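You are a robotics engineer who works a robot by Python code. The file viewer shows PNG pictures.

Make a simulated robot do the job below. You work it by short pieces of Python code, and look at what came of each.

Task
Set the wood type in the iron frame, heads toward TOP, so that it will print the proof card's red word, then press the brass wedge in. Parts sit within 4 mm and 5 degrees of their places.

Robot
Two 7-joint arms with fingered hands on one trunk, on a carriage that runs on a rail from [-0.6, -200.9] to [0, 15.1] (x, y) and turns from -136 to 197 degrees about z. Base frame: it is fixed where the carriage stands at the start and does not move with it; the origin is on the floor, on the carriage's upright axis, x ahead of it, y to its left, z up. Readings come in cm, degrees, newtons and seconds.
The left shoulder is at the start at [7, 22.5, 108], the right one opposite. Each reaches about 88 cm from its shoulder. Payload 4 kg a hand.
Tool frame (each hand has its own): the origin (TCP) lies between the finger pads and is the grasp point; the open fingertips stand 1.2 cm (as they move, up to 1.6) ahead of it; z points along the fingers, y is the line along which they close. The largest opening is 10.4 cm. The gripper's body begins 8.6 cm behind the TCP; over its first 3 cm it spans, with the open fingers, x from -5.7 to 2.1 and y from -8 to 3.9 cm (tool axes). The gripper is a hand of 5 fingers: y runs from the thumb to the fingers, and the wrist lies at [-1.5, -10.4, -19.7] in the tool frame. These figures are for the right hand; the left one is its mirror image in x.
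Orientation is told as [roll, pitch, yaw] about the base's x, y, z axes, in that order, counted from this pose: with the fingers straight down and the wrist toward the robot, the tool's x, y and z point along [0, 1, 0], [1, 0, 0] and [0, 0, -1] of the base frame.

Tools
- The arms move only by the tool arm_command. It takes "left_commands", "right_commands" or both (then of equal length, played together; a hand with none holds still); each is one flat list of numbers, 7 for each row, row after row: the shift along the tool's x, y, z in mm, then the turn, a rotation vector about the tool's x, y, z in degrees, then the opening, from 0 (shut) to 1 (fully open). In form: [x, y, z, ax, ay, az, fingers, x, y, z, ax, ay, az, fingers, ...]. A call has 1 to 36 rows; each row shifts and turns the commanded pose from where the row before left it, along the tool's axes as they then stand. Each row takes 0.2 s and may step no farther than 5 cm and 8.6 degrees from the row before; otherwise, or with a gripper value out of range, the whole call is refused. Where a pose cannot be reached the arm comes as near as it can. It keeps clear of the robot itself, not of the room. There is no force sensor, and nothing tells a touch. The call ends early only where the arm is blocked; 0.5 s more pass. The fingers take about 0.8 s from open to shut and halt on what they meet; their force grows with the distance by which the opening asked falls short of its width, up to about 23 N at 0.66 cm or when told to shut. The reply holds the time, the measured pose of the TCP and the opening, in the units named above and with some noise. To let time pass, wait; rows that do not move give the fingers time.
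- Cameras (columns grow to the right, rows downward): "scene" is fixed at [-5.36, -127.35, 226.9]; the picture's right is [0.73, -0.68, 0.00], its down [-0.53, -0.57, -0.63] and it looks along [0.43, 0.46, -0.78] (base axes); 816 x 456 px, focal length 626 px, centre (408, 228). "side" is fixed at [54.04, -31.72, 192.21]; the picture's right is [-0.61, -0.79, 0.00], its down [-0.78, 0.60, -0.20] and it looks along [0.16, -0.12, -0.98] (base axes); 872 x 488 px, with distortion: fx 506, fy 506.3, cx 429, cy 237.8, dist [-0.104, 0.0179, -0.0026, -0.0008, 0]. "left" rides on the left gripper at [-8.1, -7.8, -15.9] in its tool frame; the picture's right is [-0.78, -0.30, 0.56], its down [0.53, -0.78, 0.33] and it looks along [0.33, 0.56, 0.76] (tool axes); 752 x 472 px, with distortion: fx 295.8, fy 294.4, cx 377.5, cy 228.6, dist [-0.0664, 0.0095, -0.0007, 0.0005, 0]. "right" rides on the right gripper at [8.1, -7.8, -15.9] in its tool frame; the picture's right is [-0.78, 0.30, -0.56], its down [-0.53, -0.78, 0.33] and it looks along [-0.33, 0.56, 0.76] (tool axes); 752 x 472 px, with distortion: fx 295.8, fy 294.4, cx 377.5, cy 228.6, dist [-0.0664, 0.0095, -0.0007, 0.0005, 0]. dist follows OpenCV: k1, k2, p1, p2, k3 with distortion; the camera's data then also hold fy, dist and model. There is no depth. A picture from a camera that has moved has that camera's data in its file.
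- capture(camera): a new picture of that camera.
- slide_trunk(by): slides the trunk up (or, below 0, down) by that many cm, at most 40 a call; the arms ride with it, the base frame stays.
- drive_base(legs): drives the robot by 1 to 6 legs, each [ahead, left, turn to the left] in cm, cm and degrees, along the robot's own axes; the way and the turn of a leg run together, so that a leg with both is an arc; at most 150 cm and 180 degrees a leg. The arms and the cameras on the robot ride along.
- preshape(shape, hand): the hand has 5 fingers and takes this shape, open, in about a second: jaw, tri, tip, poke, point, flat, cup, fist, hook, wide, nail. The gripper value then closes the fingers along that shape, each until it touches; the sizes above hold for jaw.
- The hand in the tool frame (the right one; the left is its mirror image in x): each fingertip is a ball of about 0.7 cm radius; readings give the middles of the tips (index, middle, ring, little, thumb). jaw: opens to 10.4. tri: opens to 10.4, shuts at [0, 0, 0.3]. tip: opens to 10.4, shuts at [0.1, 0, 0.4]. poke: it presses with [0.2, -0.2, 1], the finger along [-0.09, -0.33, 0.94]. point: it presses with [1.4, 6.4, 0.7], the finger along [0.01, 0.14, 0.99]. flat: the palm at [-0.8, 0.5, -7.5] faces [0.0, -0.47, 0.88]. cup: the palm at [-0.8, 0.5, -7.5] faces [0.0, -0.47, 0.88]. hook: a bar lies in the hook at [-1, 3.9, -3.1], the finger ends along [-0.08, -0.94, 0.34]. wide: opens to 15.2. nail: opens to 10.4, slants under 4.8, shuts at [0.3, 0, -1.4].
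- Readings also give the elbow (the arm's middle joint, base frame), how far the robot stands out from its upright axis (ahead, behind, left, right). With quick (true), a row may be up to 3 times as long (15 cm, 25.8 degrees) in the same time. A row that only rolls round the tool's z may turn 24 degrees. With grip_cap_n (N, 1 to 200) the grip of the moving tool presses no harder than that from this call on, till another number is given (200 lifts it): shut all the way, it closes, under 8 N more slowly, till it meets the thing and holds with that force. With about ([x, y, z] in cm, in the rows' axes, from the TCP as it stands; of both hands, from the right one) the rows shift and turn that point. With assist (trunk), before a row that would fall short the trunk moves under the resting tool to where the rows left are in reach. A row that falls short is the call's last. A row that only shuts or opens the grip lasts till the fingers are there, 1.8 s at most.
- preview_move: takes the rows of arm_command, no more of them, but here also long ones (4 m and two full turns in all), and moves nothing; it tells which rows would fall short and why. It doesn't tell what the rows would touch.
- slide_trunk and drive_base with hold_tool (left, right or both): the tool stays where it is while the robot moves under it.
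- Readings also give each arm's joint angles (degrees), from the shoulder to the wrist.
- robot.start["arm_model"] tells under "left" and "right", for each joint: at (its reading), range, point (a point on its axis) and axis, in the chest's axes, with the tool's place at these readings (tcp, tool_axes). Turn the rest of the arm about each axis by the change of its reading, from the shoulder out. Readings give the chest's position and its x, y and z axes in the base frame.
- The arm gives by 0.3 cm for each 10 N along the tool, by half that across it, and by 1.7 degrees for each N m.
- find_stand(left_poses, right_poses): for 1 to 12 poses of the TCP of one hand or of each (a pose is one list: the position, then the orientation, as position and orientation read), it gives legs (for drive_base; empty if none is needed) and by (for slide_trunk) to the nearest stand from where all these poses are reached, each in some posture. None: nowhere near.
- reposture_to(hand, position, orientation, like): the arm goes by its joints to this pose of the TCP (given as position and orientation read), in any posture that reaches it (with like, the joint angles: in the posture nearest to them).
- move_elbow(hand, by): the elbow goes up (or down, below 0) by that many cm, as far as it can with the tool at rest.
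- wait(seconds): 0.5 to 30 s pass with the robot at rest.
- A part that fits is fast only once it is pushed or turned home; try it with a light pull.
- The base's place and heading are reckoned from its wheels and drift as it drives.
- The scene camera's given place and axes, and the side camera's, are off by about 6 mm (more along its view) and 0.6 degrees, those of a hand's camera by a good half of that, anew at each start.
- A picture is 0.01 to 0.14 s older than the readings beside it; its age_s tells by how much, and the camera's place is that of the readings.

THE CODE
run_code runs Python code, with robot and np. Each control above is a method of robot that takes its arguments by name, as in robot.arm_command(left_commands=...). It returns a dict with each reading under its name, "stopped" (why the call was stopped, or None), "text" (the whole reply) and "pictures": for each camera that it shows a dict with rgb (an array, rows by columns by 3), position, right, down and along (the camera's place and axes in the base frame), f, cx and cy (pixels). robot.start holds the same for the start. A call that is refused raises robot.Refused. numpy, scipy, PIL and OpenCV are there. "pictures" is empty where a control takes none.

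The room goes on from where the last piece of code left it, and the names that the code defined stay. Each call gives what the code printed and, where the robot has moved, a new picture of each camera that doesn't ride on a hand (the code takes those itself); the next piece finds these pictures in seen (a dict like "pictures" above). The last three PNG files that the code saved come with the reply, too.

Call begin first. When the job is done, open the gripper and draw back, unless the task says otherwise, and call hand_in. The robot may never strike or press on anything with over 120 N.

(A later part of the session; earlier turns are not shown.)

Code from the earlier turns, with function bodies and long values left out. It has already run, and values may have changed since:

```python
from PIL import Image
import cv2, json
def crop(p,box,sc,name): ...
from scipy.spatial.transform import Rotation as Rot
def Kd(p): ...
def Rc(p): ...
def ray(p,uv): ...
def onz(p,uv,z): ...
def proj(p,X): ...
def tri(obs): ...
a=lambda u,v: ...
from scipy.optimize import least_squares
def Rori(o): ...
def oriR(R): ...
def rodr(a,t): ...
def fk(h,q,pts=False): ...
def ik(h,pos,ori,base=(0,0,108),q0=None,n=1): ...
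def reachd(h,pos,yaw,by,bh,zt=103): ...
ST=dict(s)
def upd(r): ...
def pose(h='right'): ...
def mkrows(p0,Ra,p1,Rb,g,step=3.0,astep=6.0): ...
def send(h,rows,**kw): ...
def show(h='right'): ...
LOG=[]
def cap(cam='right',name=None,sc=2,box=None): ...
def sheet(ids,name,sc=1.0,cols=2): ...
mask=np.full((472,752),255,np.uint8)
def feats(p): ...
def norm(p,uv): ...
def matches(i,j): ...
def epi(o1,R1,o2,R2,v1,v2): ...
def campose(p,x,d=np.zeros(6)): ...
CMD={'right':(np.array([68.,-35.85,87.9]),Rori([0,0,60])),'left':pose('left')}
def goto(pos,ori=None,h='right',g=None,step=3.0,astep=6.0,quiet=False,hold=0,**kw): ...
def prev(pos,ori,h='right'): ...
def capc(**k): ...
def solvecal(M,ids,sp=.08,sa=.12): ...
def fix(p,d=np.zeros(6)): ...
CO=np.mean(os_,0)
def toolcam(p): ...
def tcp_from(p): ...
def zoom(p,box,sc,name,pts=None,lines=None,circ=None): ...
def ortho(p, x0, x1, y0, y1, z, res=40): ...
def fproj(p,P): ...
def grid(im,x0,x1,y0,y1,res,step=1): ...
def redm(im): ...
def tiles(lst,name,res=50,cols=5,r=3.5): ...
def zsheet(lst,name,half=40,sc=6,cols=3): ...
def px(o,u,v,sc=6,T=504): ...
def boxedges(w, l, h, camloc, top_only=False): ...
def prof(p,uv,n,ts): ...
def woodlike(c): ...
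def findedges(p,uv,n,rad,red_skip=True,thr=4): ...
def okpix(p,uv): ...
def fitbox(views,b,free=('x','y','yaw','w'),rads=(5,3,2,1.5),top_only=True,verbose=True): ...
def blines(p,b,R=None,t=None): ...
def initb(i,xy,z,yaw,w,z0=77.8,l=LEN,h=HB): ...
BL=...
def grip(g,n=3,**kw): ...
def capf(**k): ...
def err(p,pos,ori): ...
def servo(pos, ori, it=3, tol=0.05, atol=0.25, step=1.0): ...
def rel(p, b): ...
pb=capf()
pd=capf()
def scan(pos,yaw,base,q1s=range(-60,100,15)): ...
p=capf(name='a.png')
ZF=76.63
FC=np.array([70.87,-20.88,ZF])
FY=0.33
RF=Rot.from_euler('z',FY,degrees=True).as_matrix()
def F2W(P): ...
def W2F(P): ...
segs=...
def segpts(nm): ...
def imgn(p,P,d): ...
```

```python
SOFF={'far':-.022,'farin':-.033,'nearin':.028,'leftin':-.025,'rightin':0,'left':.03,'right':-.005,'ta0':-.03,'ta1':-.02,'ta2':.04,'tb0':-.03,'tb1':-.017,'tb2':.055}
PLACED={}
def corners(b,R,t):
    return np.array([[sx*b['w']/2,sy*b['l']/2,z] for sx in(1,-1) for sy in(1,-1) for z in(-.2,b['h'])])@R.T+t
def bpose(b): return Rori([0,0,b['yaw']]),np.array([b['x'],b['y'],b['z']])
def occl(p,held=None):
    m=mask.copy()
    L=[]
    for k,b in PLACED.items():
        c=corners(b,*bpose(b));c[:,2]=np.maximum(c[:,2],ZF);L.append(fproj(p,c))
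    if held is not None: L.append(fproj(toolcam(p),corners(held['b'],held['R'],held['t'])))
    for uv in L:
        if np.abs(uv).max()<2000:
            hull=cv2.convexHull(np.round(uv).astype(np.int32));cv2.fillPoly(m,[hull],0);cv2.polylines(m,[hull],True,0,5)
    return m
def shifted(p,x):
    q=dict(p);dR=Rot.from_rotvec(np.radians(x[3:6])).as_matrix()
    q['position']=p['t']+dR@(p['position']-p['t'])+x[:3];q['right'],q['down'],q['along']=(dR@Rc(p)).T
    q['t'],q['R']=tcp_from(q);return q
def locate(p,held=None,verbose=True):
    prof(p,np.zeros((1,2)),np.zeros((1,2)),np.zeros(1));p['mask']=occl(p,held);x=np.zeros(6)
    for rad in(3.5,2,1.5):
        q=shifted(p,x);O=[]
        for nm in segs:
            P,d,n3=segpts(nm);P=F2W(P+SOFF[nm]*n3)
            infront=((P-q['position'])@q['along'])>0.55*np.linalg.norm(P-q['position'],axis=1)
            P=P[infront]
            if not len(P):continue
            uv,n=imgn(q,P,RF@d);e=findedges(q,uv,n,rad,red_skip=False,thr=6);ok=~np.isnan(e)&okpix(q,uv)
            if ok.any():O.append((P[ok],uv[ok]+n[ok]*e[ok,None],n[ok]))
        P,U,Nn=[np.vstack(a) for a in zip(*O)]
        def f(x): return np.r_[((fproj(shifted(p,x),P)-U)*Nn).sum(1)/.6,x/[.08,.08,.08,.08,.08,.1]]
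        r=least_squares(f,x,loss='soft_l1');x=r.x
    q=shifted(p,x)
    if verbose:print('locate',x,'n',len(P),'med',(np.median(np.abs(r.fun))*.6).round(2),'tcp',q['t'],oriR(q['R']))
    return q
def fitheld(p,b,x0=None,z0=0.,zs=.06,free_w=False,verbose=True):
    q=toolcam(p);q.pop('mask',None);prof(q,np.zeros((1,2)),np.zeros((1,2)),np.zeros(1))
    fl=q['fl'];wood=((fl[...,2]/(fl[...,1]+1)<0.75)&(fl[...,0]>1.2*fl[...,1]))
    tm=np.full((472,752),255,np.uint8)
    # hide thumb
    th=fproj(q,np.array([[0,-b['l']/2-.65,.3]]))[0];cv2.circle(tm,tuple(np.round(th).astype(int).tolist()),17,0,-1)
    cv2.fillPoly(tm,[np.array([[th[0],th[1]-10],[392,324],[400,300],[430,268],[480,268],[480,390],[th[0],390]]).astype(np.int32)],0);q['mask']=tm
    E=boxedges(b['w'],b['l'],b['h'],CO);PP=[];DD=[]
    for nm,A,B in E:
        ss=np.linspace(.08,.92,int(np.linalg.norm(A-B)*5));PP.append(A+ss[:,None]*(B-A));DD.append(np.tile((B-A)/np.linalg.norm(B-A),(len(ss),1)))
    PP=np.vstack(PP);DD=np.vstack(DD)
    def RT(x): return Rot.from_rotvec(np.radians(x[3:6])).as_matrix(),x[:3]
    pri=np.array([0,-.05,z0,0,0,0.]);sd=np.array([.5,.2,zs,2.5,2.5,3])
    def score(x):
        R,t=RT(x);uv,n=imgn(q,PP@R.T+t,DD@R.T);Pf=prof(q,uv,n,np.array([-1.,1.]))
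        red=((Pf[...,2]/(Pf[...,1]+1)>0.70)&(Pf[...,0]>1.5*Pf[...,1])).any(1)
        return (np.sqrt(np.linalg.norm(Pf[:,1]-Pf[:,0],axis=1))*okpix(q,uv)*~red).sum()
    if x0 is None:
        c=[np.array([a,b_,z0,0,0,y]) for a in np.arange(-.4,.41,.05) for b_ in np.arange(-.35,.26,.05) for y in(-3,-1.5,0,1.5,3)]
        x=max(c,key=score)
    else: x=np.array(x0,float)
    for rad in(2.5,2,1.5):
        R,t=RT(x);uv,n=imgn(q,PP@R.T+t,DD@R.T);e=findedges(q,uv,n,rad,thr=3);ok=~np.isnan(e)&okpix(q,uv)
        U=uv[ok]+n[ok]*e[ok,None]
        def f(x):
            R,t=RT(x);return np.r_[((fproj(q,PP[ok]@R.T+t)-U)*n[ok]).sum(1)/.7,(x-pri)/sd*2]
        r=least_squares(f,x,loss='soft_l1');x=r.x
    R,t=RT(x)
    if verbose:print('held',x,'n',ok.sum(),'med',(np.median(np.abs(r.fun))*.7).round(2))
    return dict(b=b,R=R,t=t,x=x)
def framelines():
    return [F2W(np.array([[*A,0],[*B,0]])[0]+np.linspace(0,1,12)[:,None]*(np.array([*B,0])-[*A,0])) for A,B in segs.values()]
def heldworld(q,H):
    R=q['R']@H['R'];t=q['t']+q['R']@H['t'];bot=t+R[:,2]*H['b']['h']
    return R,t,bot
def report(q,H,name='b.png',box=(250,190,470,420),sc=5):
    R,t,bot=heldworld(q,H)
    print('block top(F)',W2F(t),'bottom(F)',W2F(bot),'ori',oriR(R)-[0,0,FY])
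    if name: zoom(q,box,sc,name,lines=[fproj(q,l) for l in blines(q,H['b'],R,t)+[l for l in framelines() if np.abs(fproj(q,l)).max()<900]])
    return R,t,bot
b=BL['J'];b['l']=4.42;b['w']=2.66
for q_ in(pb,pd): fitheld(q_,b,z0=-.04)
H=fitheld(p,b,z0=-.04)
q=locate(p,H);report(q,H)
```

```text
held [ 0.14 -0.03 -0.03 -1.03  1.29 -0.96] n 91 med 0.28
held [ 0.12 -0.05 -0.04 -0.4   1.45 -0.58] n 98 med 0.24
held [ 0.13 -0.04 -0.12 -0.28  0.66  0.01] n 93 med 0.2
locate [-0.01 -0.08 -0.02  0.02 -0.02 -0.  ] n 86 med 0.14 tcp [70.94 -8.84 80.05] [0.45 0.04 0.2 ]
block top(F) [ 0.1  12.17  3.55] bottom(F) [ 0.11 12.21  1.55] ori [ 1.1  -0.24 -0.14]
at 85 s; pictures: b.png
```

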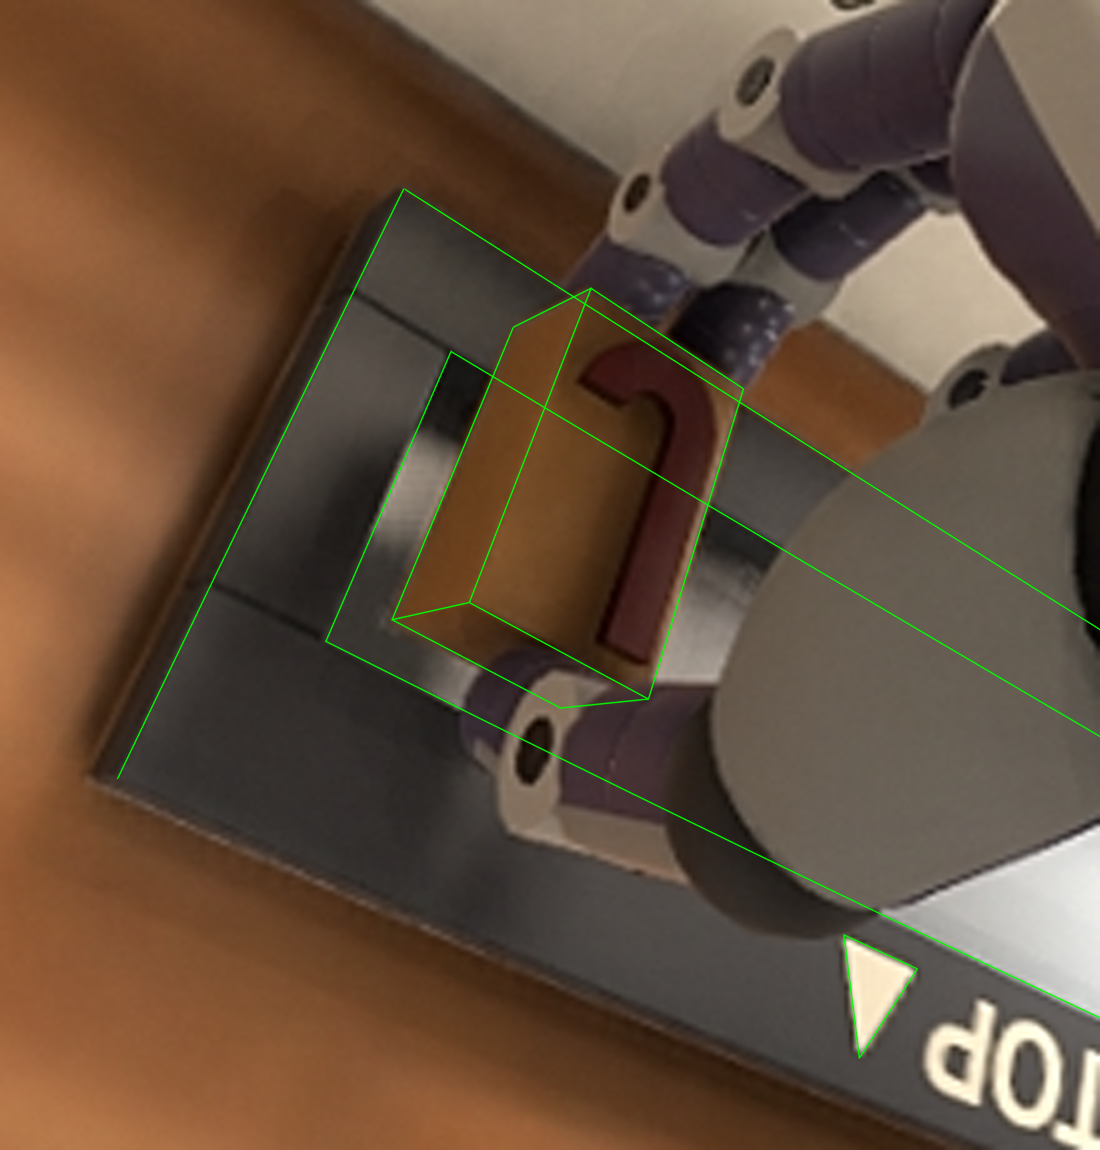

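```python
def align(H,target,q,level=True,step=.6,hold=3):
    # move so that the held block's bottom centre is at target (frame coords), square to the frame
    R,t,bot=heldworld(q,H)
    Rt=Rori([0,0,FY]);rv=Rot.from_matrix(Rt@R.T).as_rotvec()
    if not level: rv[:2]=0
    else: rv[:2]*=.7
    dR=Rot.from_rotvec(rv).as_matrix()
    tn=F2W(target)-dR@(bot-q['t'])
    c,Rcm=CMD['right'];goto(c+(tn-q['t']),oriR(dR@Rcm),step=step,hold=hold,quiet=True)
def look(H,name='b.png',z0=None,**k):
    p=capf();H2=fitheld(p,H['b'],x0=H['x'],z0=H.get('z0',-.04) if z0 is None else z0);H2['z0']=H.get('z0',-.04)
    q=locate(p,H2);report(q,H2,name,**k);return H2,q
align(H,[0,12.15,.35],q);H,q=look(H,None)
align(H,[0,12.15,.25],q,level=False);H,q=look(H)
```

```text
held [ 0.18 -0.04 -0.13 -0.25  0.34  1.29] n 95 med 0.26
locate [ 0.05  0.1  -0.18  0.04 -0.02  0.03] n 76 med 0.12 tcp [70.93 -8.88 78.81] [-0.35 -0.02  0.16]
block top(F) [ 0.1  12.19  2.31] bottom(F) [ 0.11 12.19  0.31] ori [-0.01 -0.28 -1.46]
held [ 0.17 -0.03 -0.15 -0.05  0.31  0.98] n 96 med 0.28
locate [ 0.09  0.01 -0.07  0.09 -0.03 -0.  ] n 83 med 0.15 tcp [70.85 -8.93 78.82] [-0.73  0.34  1.69]
block top(F) [ 0.02 12.12  2.34] bottom(F) [ 0.01 12.1   0.34] ori [-0.42  0.28  0.37]
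at 87 s; pictures: scene, side, b.png
```

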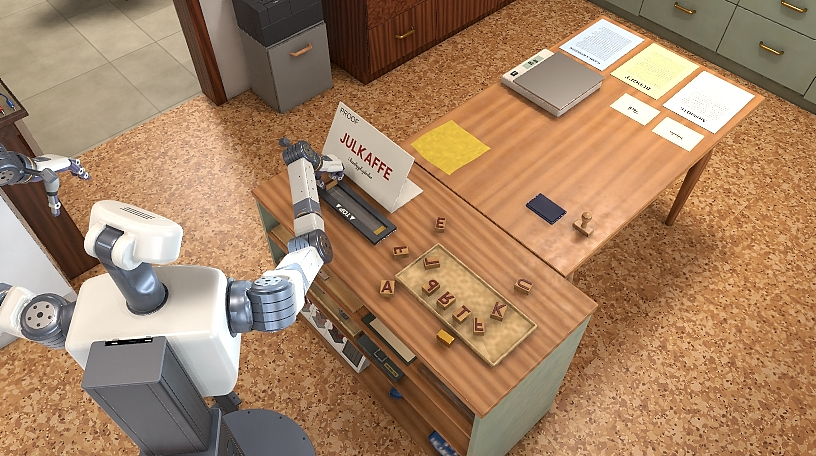

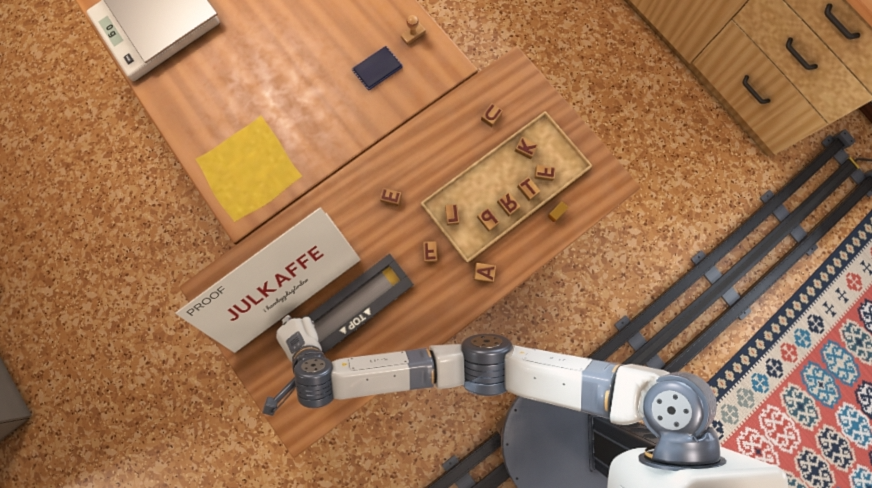

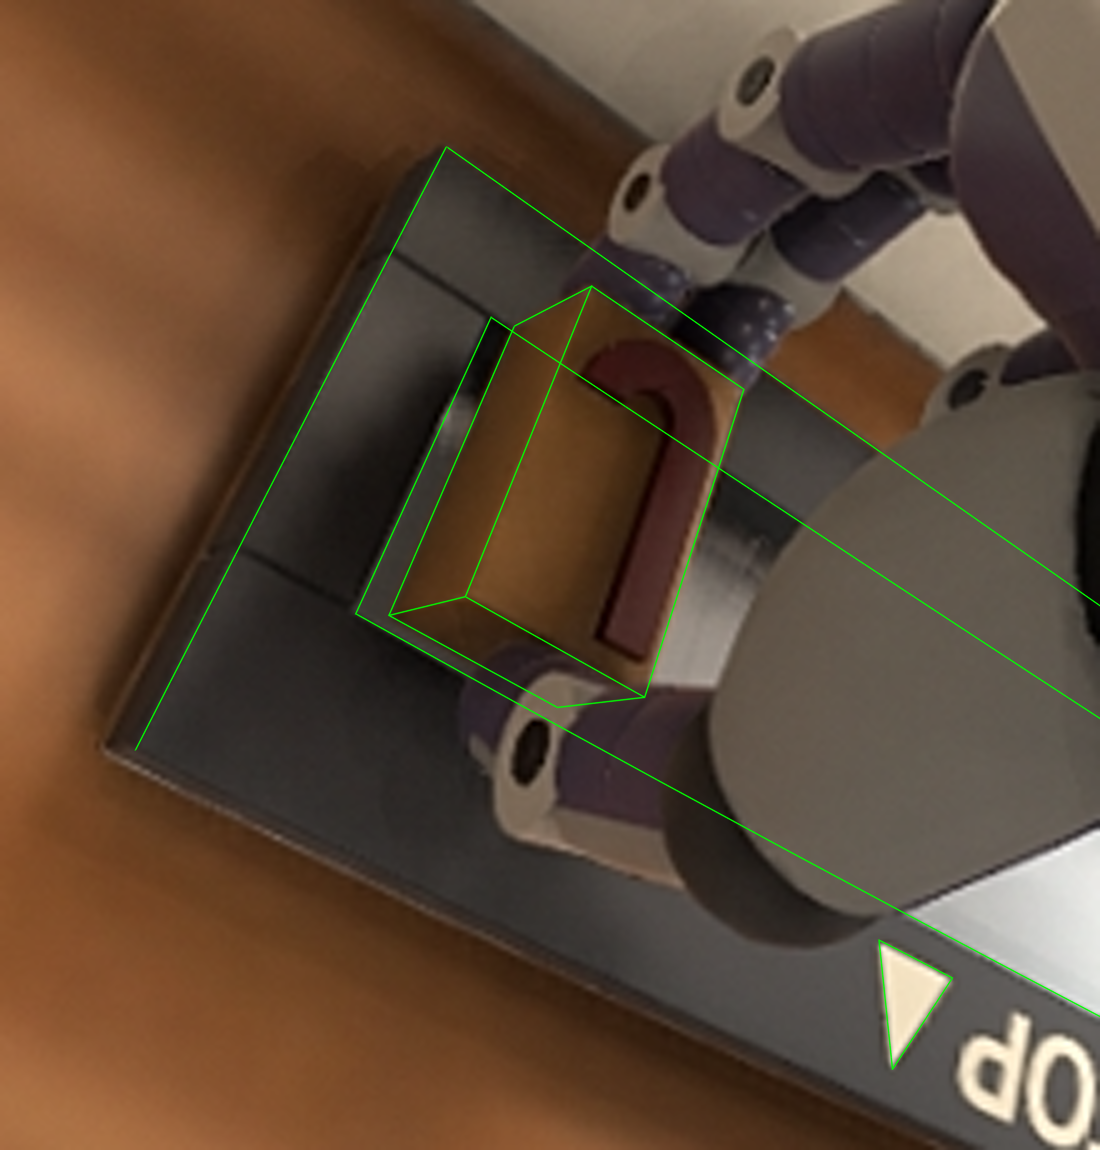

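```python
def nudge(d,step=.3,hold=2):
    goto(CMD['right'][0]+RF@np.array(d,float),step=step,hold=hold,quiet=True)
nudge([0,0,-.7]);H,q=look(H,None)
R,t,bot=heldworld(q,H)
if W2F(bot)[2]<-.2:
    nudge([0,.17,-.25]);H,q=look(H)
print(ST['right_opening'])
```

```text
held [ 0.19  0.   -0.13 -0.7   1.57  1.15] n 94 med 0.5
locate [ 0.1  -0.13 -0.15  0.01 -0.01  0.03] n 66 med 0.11 tcp [70.8  -8.87 78.06] [-0.61  0.31  1.73]
block top(F) [-0.01 12.21  1.56] bottom(F) [ 0.01 12.24 -0.44] ori [ 0.96 -0.39  0.24]
held [ 0.08  0.03 -0.05 -1.72 -1.72  0.17] n 94 med 0.22
locate [ 0.02 -0.09 -0.09  0.05 -0.02 -0.07] n 64 med 0.1 tcp [70.82 -8.72 77.96] [-0.63  0.24  1.62]
block top(F) [ 0.04 12.24  1.38] bottom(F) [ 0.1  12.16 -0.62] ori [-2.35 -1.48  1.16]
4.0
at 89 s; pictures: scene, side, b.png
```

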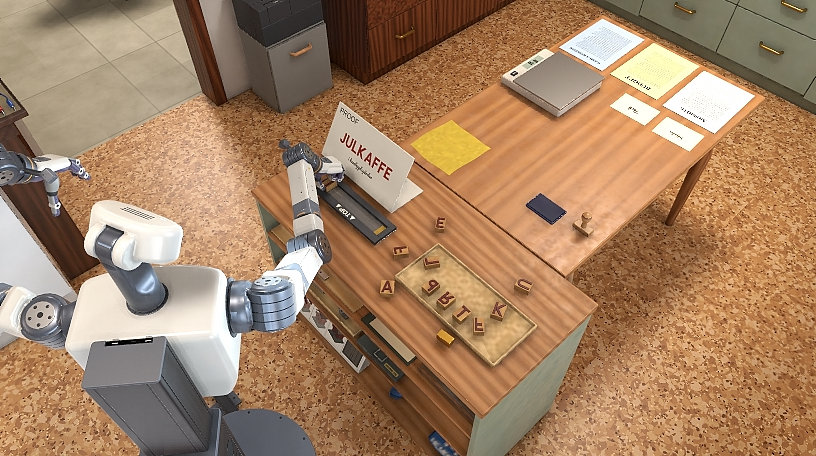

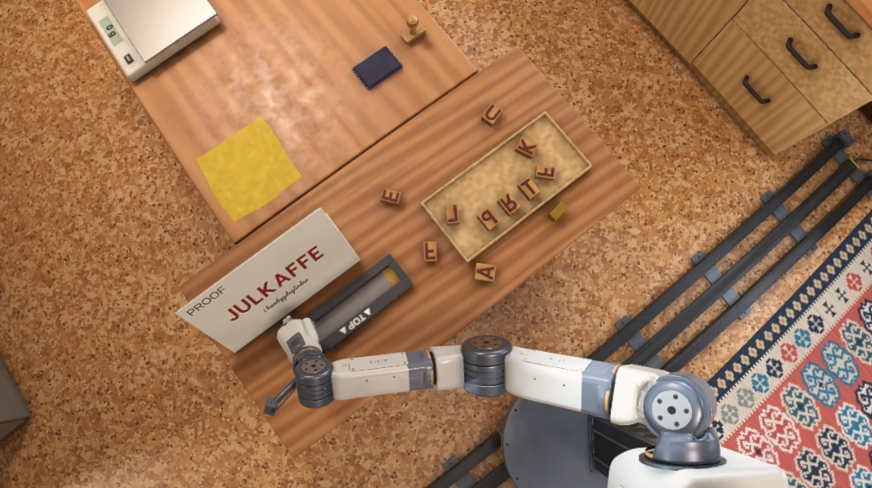

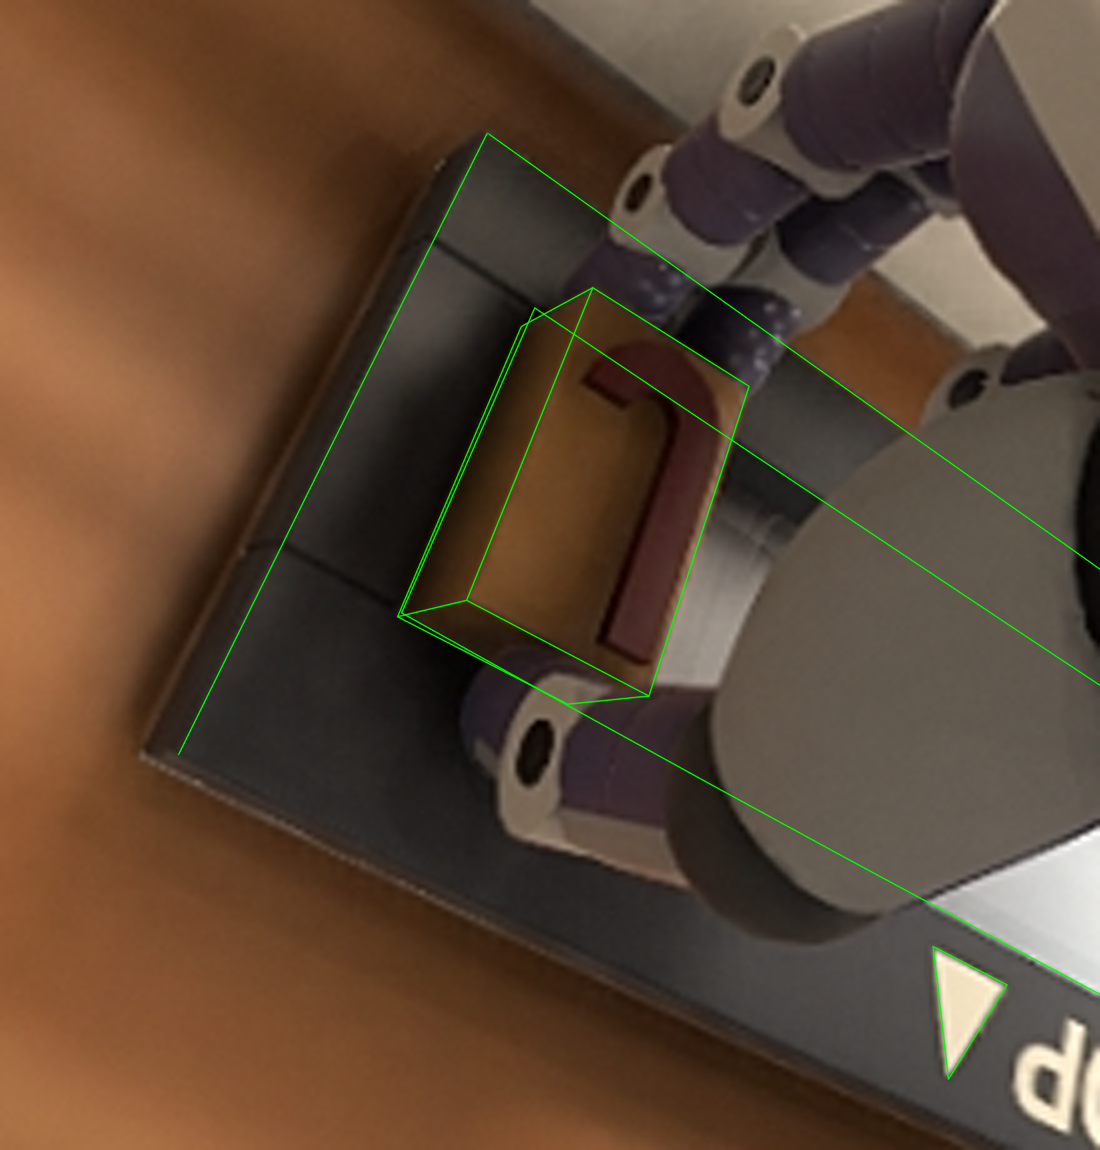

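```python
nudge([0,0,-.12])
grip(.5,n=3)
nudge([0,0,3],step=.8,hold=1)
goto([69,-12,84],[0,0,0],hold=2,quiet=True)
p=capf()
def placedfit(k,views,y0,z=ZF+.85,free=('x','y','yaw','z')):
    b=dict(BL[k]);P=F2W([0,y0,0]);b.update(x=P[0],y=P[1],z=z,yaw=FY);PLACED[k]=b
    qs=[locate(p) for p in views]
    for q in qs:q['mask']=mask
    b=fitbox(qs,b,free=free,rads=(3,2,1.5));PLACED[k]=b
    print(k,'in frame',W2F([b['x'],b['y'],b['z']]),round(b['yaw']-FY,2));return qs,b
goto([72,-24,86],[0,0,10],hold=2,quiet=True)
p2=capf()
qs,b=placedfit('J',[p,p2],12.33)
zsheet([(q,[b['x'],b['y'],b['z']],blines(q,b)[:4]) for q in qs],'b.png',half=70,sc=5,cols=2)
```

```text
grip 0.5 open 5.27 [[0.84, 3.35, 0.32], [-0.93, 3.31, 0.36], [0.03, -3.46, 0.36]] [70.68, -8.58, 77.94]
locate [-0.1  -0.03  0.04 -0.02  0.    0.02] n 88 med 0.1 tcp [ 69.13 -12.04  83.65] [ 0.37 -0.11 -0.08]
locate [-0.06 -0.11 -0.   -0.06 -0.    0.05] n 244 med 0.11 tcp [ 72.03 -24.01  85.74] [ 0.19 -0.15  9.64]
{'x': 70.77, 'y': -8.63, 'z': 77.45, 'yaw': 0.34, 'w': 2.66, 'l': 4.42, 'h': 2.0} n 112 med 0.17
J in frame [-0.03 12.25  0.82] 0.01
at 96 s; pictures: scene, side, b.png
```

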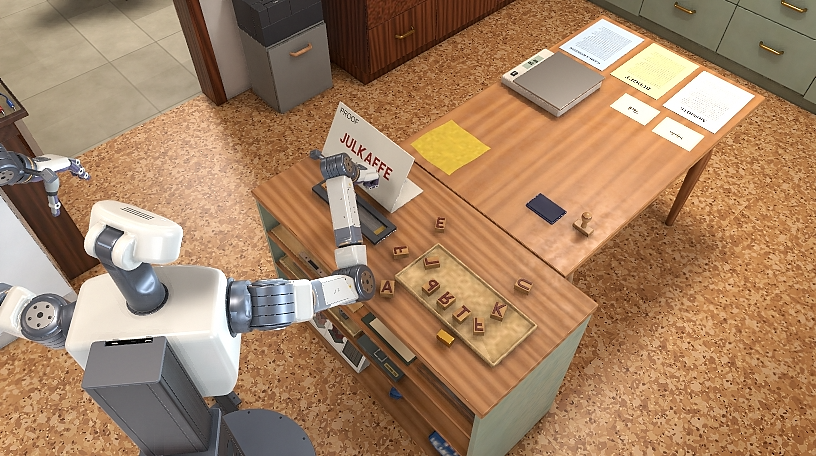

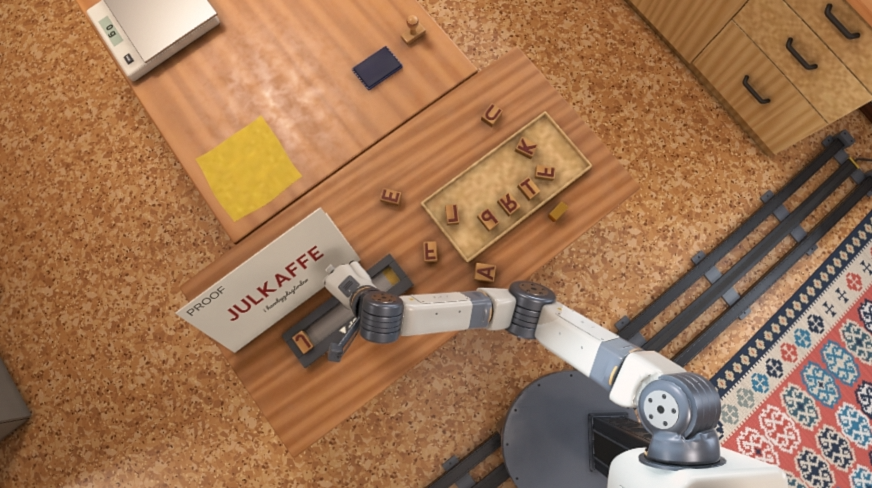

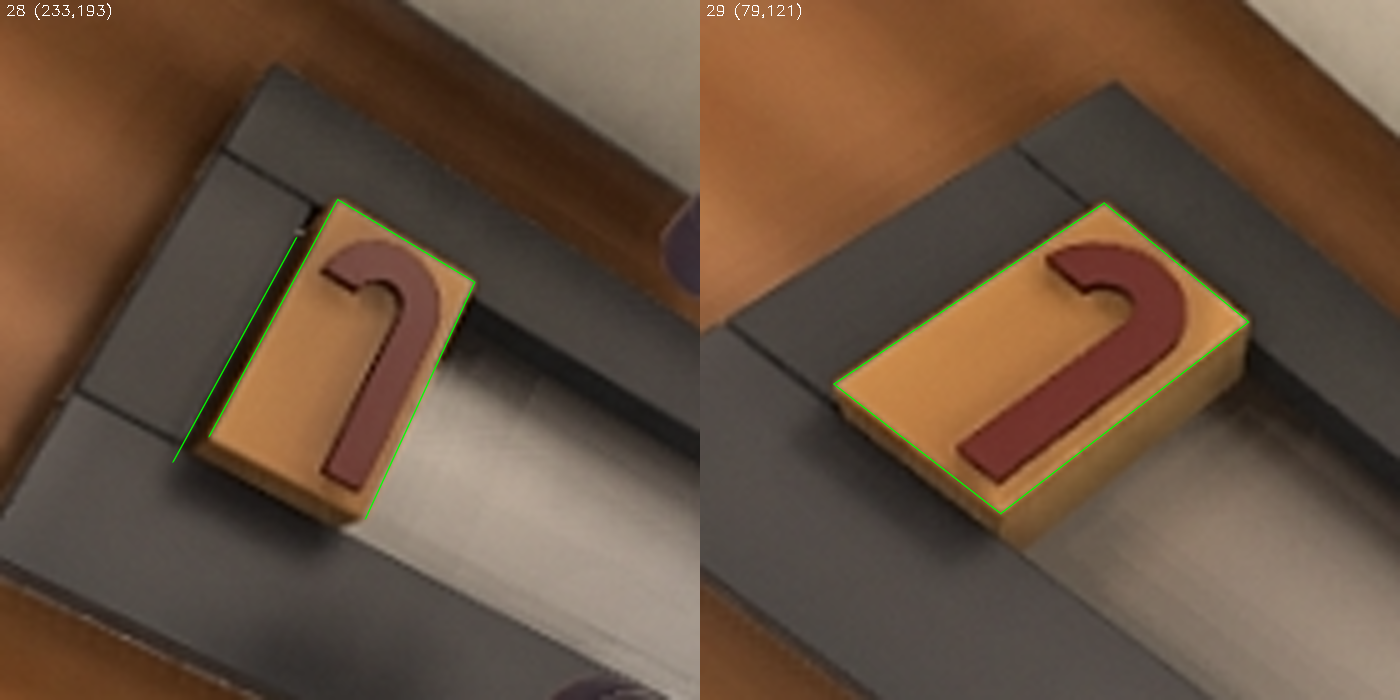

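```python
def searchbox(p,b,rng=.4,st=.08,yaws=(-2,0,2)):
    prof(p,np.zeros((1,2)),np.zeros((1,2)),np.zeros(1));best=(-1,None)
    for dy in yaws:
        c=dict(b);c['yaw']+=dy;R,t=bpose(c);PP=[];DD=[]
        for nm,A,B in boxedges(b['w'],b['l'],b['h'],R.T@(p['position']-t)):
            ss=np.linspace(.08,.92,int(np.linalg.norm(A-B)*4));PP.append(A+ss[:,None]*(B-A));DD.append(np.tile((B-A)/np.linalg.norm(B-A),(len(ss),1)))
        PP=np.vstack(PP)@R.T+t;DD=np.vstack(DD)@R.T
        for ax in np.arange(-rng,rng+1e-6,st):
            for ay in np.arange(-rng,rng+1e-6,st):
                uv,n=imgn(p,PP+[ax,ay,0],DD);Pf=prof(p,uv,n,np.array([-1.,1.]))
                red=((Pf[...,2]/(Pf[...,1]+1)>0.70)&(Pf[...,0]>1.5*Pf[...,1])).any(1)
                sc=(np.sqrt(np.linalg.norm(Pf[:,1]-Pf[:,0],axis=1))*~red).sum()
                if sc>best[0]:best=(sc,dict(c,x=c['x']+ax,y=c['y']+ay))
    return best[1]
def safe(pos,ori,**k):
    t=prev(pos,ori)
    if 'every row' not in t: raise RuntimeError(t)
    return goto(pos,ori,**k)
def bxyz(b,dz=0): return np.array([b['x'],b['y'],b['z']+dz])
def survey(k,yaw,g=.56,free=('x','y','yaw','w'),rng=.5):
    b=BL[k];R=Rori([0,0,yaw]);ps=[]
    safe(bxyz(b,8)+R@[-3,3,0],[0,0,yaw],g=g,hold=2);ps.append(capf())
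    safe(bxyz(b,3.6),[0,0,yaw],hold=2,step=2);ps.append(capf())
    bs=[]
    for p in ps:
        c=searchbox(p,b,rng);c=fitbox([p],c,free=free,rads=(2.5,2,1.5),top_only=False);bs.append(c)
    zsheet([(p,bxyz(c),blines(p,c)) for p,c in zip(ps,bs)],'b.png',half=60,sc=5,cols=2)
    for kk in free: b[kk]=(bs[0][kk]+bs[1][kk])/2
    return ps,bs
safe([70,-45,87],[0,0,16])
BL['U']['w']=3.5;BL['U']['l']=4.42
ps,bs=survey('U',16,g=.5)
```

```text
right [69.98, -44.95, 86.67] [0.1, -0.2, 15.7] open 5.23 q [0.4, 42.1, 27.9, 113.7, 27.5, -93.6, 26.5] el [41.75, -68.32, 88.58]
Traceback (most recent call last):
  File "code35", line 33, in <module>
    ps,bs=survey('U',16,g=.5)
          ~~~~~~^^^^^^^^^^^^^
  File "code35", line 23, in survey
    safe(bxyz(b,8)+R@[-3,3,0],[0,0,yaw],g=g,hold=2);ps.append(capf())
    ~~~~^^^^^^^^^^^^^^^^^^^^^^^^^^^^^^^^^^^^^^^^^^^
  File "code35", line 18, in safe
    if 'every row' not in t: raise RuntimeError(t)
                             ^^^^^^^^^^^^^^^^^^^^^
RuntimeError: right hand would fall short: row 9 (row 9: the arm is stretched; short by 0.7 cm and 0.0 degrees; the last pose is in reach with the trunk moved by -5.0 cm; with assist the robot looks for a place from which the rows are in reach)
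at 98 s; pictures: scene, side
```

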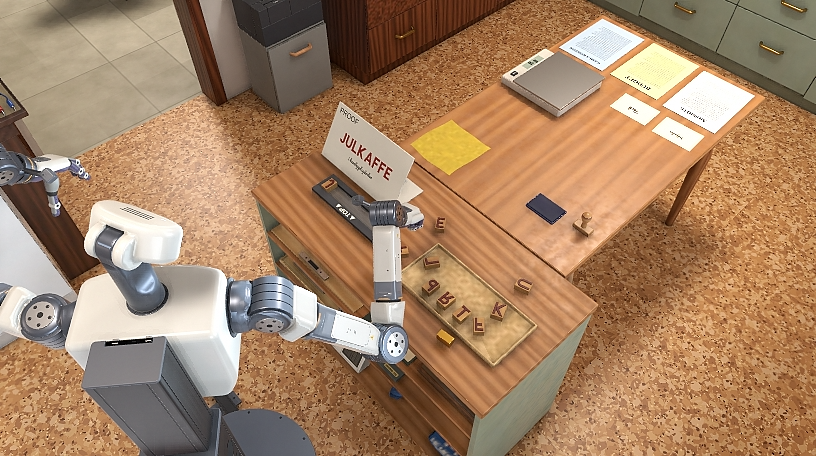

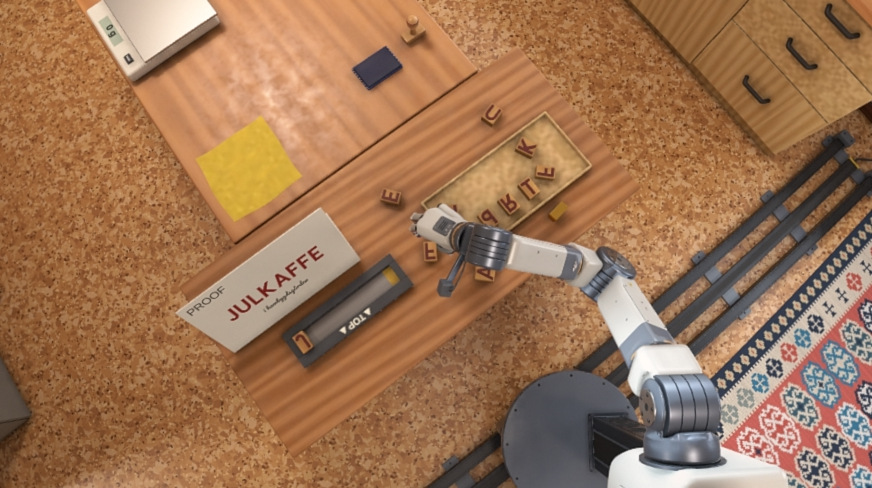

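```python
def trunk(by):
    upd(robot.slide_trunk(by=by,hold_tool='right'));resync();print('chest',ST['chest position'])
def resync():
    t,R=pose();c,Rcm=CMD['right'];print('resync diff',t-c);
def survey(k,yaw,g=.56,free=('x','y','yaw','w'),rng=.5,off=(-2,2)):
    b=BL[k];R=Rori([0,0,yaw]);ps=[]
    safe(bxyz(b,7)+R@[*off,0],[0,0,yaw],g=g,hold=2);ps.append(capf())
    safe(bxyz(b,3.6),[0,0,yaw],hold=2,step=2);ps.append(capf())
    bs=[]
    for p in ps:
        c=searchbox(p,b,rng);c=fitbox([p],c,free=free,rads=(2.5,2,1.5),top_only=False);bs.append(c)
    zsheet([(p,bxyz(c),blines(p,c)) for p,c in zip(ps,bs)],'b.png',half=60,sc=5,cols=2)
    for kk in free: b[kk]=(bs[0][kk]+bs[1][kk])/2
    return ps,bs
safe([78,-65,86],[0,0,16]);trunk(-5)
ps,bs=survey('U',16,g=.5,off=(0,0))
```

```text
right [77.9, -65.11, 85.46] [0.2, -0.2, 15.7] open 5.23 q [-12.4, 45.6, 57.3, 91.7, 42.3, -82.2, -3.2] el [39.95, -74.29, 90.84]
resync diff [-0.02 -0.15 -0.51]
chest [-0.27, -47.58, 108.25]
right [87.94, -77.29, 83.41] [0.1, -0.1, 15.8] open 5.23 q [-2.3, 66.6, 54.9, 47.1, 52.1, -71.8, -27.0] el [47.57, -74.67, 96.0]
right [87.96, -77.12, 79.75] [0.1, -0.2, 15.7] open 5.23 q [-1.4, 64.1, 53.4, 45.3, 52.0, -68.2, -28.8] el [47.58, -74.43, 94.77]
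{'x': 87.83, 'y': -76.95, 'z': 76.85, 'yaw': 105.95, 'w': 3.39, 'l': 4.42, 'h': 2.0} n 116 med 0.18
{'x': 87.57, 'y': -76.93, 'z': 76.85, 'yaw': 106.03, 'w': 3.68, 'l': 4.42, 'h': 2.0} n 103 med 0.26
at 104 s; pictures: scene, side, b.png
```

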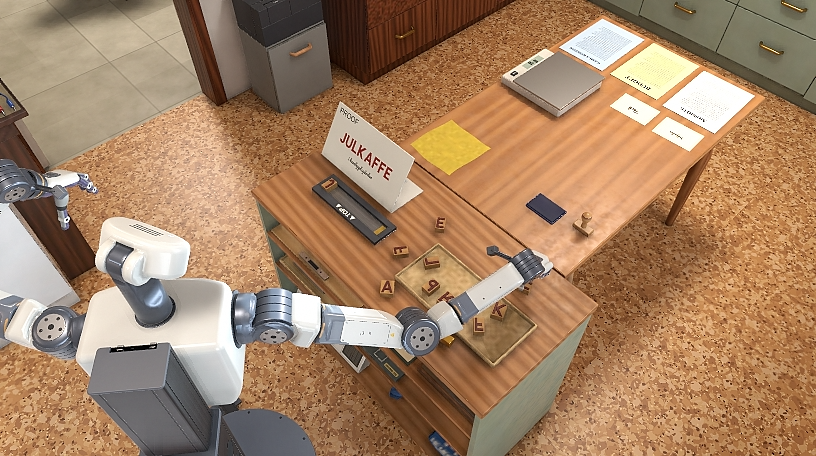

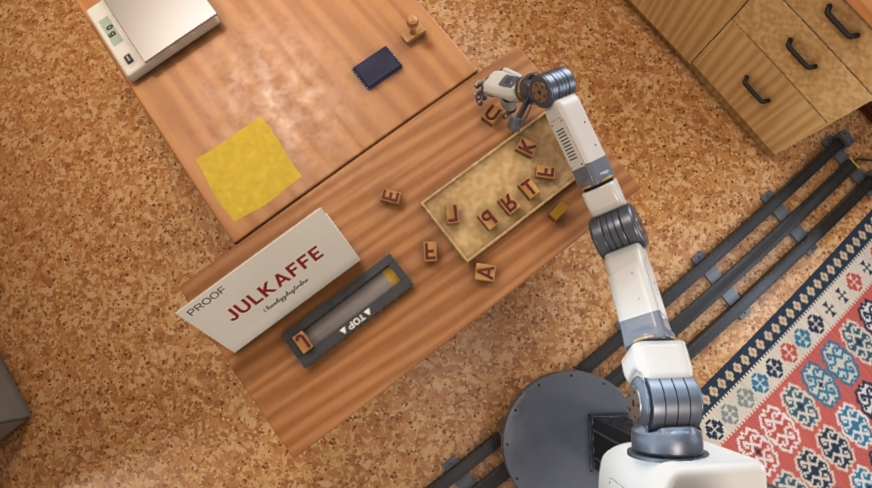

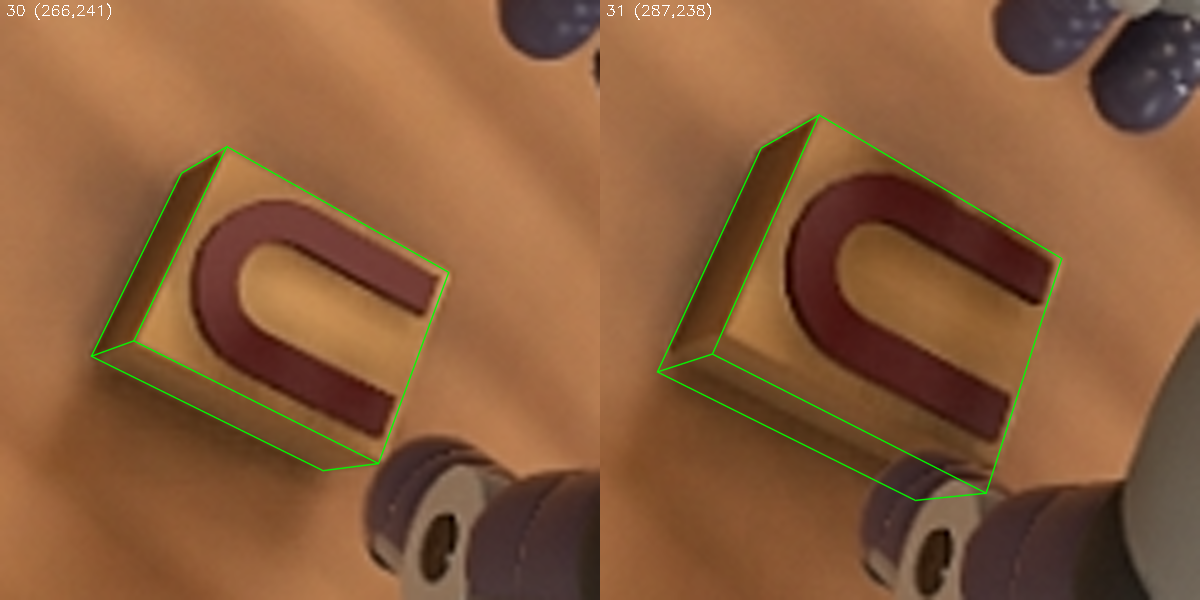

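```python
def offset(ps): return np.mean([(p['t']+p['tcp'][0])/2-p['cmd'][0] for p in ps],0)
def rebase(ps):
    # redefine my record of the commanded pose so that it equals the measured one
    o=offset(ps);rv=np.mean([Rot.from_matrix(p['R']@p['cmd'][1].T).as_rotvec() for p in ps],0)
    c,R=CMD['right'];CMD['right']=(c+o,Rot.from_rotvec(rv).as_matrix()@R);print('rebase',o,np.degrees(rv))
def pick(b,yaw,dz=0.,width=None,cap=7):
    width=width or b['l']
    goto(bxyz(b,1.8),[0,0,yaw],step=1,hold=1,quiet=True)
    safe(bxyz(b,dz),[0,0,yaw],step=.6,hold=2,quiet=True)
    pa=capf();print('at grasp',pa['t']-bxyz(b),pa['tcp'][0]-bxyz(b))
    grip((width+.2)/10.3,n=2,grip_cap_n=cap);grip(0.,n=4,grip_cap_n=cap)
    pb=capf()
    nudge([0,0,1.5],step=.5,hold=0);nudge([0,0,4.5],step=1.5,hold=2);pc=capf();print('opening',ST['right_opening'])
    Image.fromarray(np.hstack([zoom(q,(295,205,435,375),3.5,None) for q in(pa,pb,pc)])).save('a.png')
    return pa,pb,pc
b=BL['U'];b.update(x=87.8,y=-76.95,w=3.37,yaw=106)
rebase(ps)
pa,pb,pc=pick(b,16,dz=-.4,width=b['w'])
```

```text
rebase [-0.02 -0.25 -0.58] [ 0.13 -0.21 -0.23]
at grasp [-0.16  0.08 -0.17] [-0.18 -0.12 -0.26]
grip 0.3466019417475728 open 3.54 [[0.77, 2.47, 0.35], [-0.95, 2.53, 0.35], [-0.09, -2.63, 0.28]] [87.63, -77.08, 76.62]
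grip 0.0 open 2.91 [[0.75, 2.24, 0.46], [-0.94, 2.25, 0.41], [-0.05, -2.31, 0.3]] [87.63, -77.08, 76.61]
opening 2.84
at 111 s; pictures: scene, side, a.png
```

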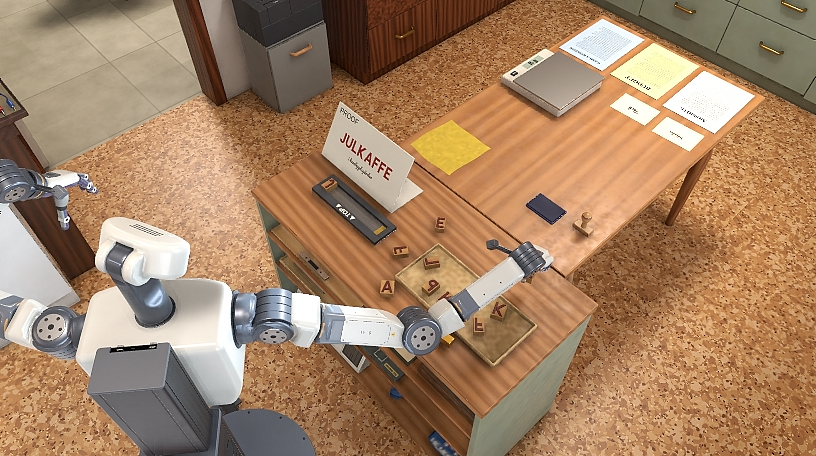

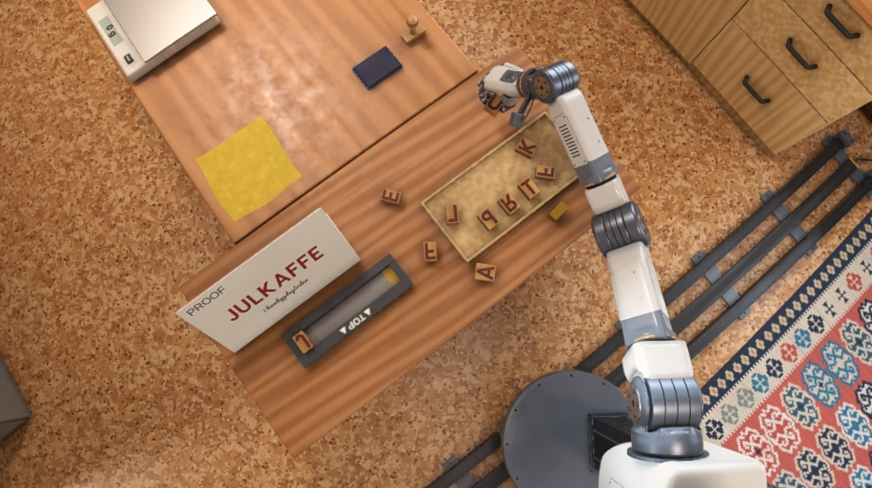

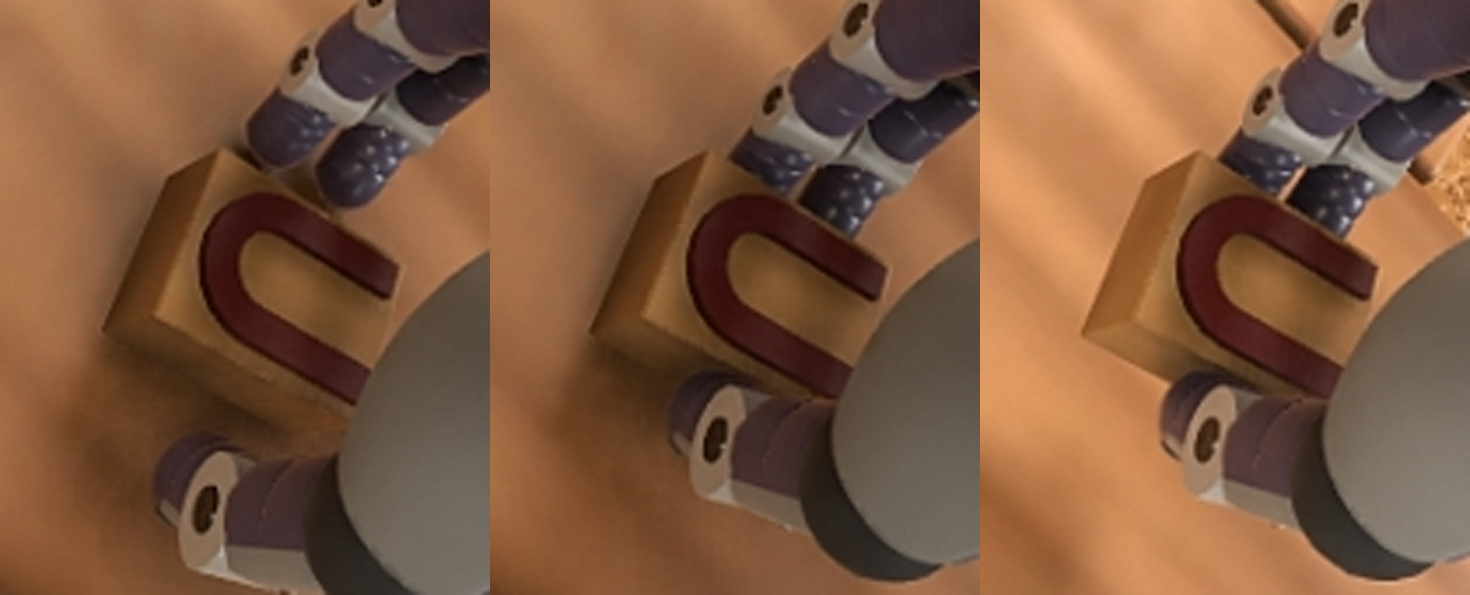

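```python
def putdown(k,xy,yaw_hand,z_tcp,dyaw,width):
    safe([*xy,83],[0,0,yaw_hand],hold=1)
    safe([*xy,z_tcp+.8],[0,0,yaw_hand],step=1.2,hold=2,quiet=True);p=capf();o=offset([p]);print('offset',o)
    goto(np.array([*xy,z_tcp+.03])-o,step=.3,hold=2)
    grip((width+1.3)/10.3,n=3)
    nudge([0,0,2],step=.7,hold=0);nudge([0,0,4],step=2,hold=0)
    BL[k].update(x=xy[0],y=xy[1],z=76.87,yaw=yaw_hand+dyaw)
putdown('U',(85,-61),-40,76.64,90,3.37)
ps,bs=survey('U',50,g=.56,off=(-2,0),rng=.6)
```

```text
right [85.07, -60.95, 83.1] [0.0, 0.0, -40.0] open 2.8 q [15.3, 57.6, 20.5, 76.5, 12.7, -96.5, 59.0] el [49.04, -68.25, 91.57]
offset [-0.08  0.04  0.19]
right [84.96, -61.06, 76.52] [-0.1, 0.0, -39.9] open 2.95 q [11.1, 53.4, 20.1, 73.5, 11.0, -89.0, 62.0] el [47.69, -68.33, 88.82]
grip 0.4533980582524271 open 4.69 [[0.88, 3.05, 0.46], [-0.88, 3.03, 0.38], [0.0, -3.19, 0.25]] [84.95, -61.07, 76.52]
right [86.36, -62.33, 83.99] [-0.2, 0.0, 50.1] open 5.66 q [11.7, 66.9, 31.9, 52.1, 69.6, -79.8, -45.4] el [50.16, -71.82, 96.57]
right [84.9, -60.84, 80.46] [-0.1, 0.1, 50.1] open 5.66 q [4.1, 62.5, 35.8, 58.8, 69.1, -77.1, -42.6] el [48.11, -72.34, 93.7]
{'x': 85.07, 'y': -60.92, 'z': 76.87, 'yaw': 51.23, 'w': 3.36, 'l': 4.42, 'h': 2.0} n 118 med 0.18
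{'x': 85.03, 'y': -61.05, 'z': 76.87, 'yaw': 50.99, 'w': 3.36, 'l': 4.42, 'h': 2.0} n 110 med 0.25
at 124 s; pictures: scene, side, b.png
```

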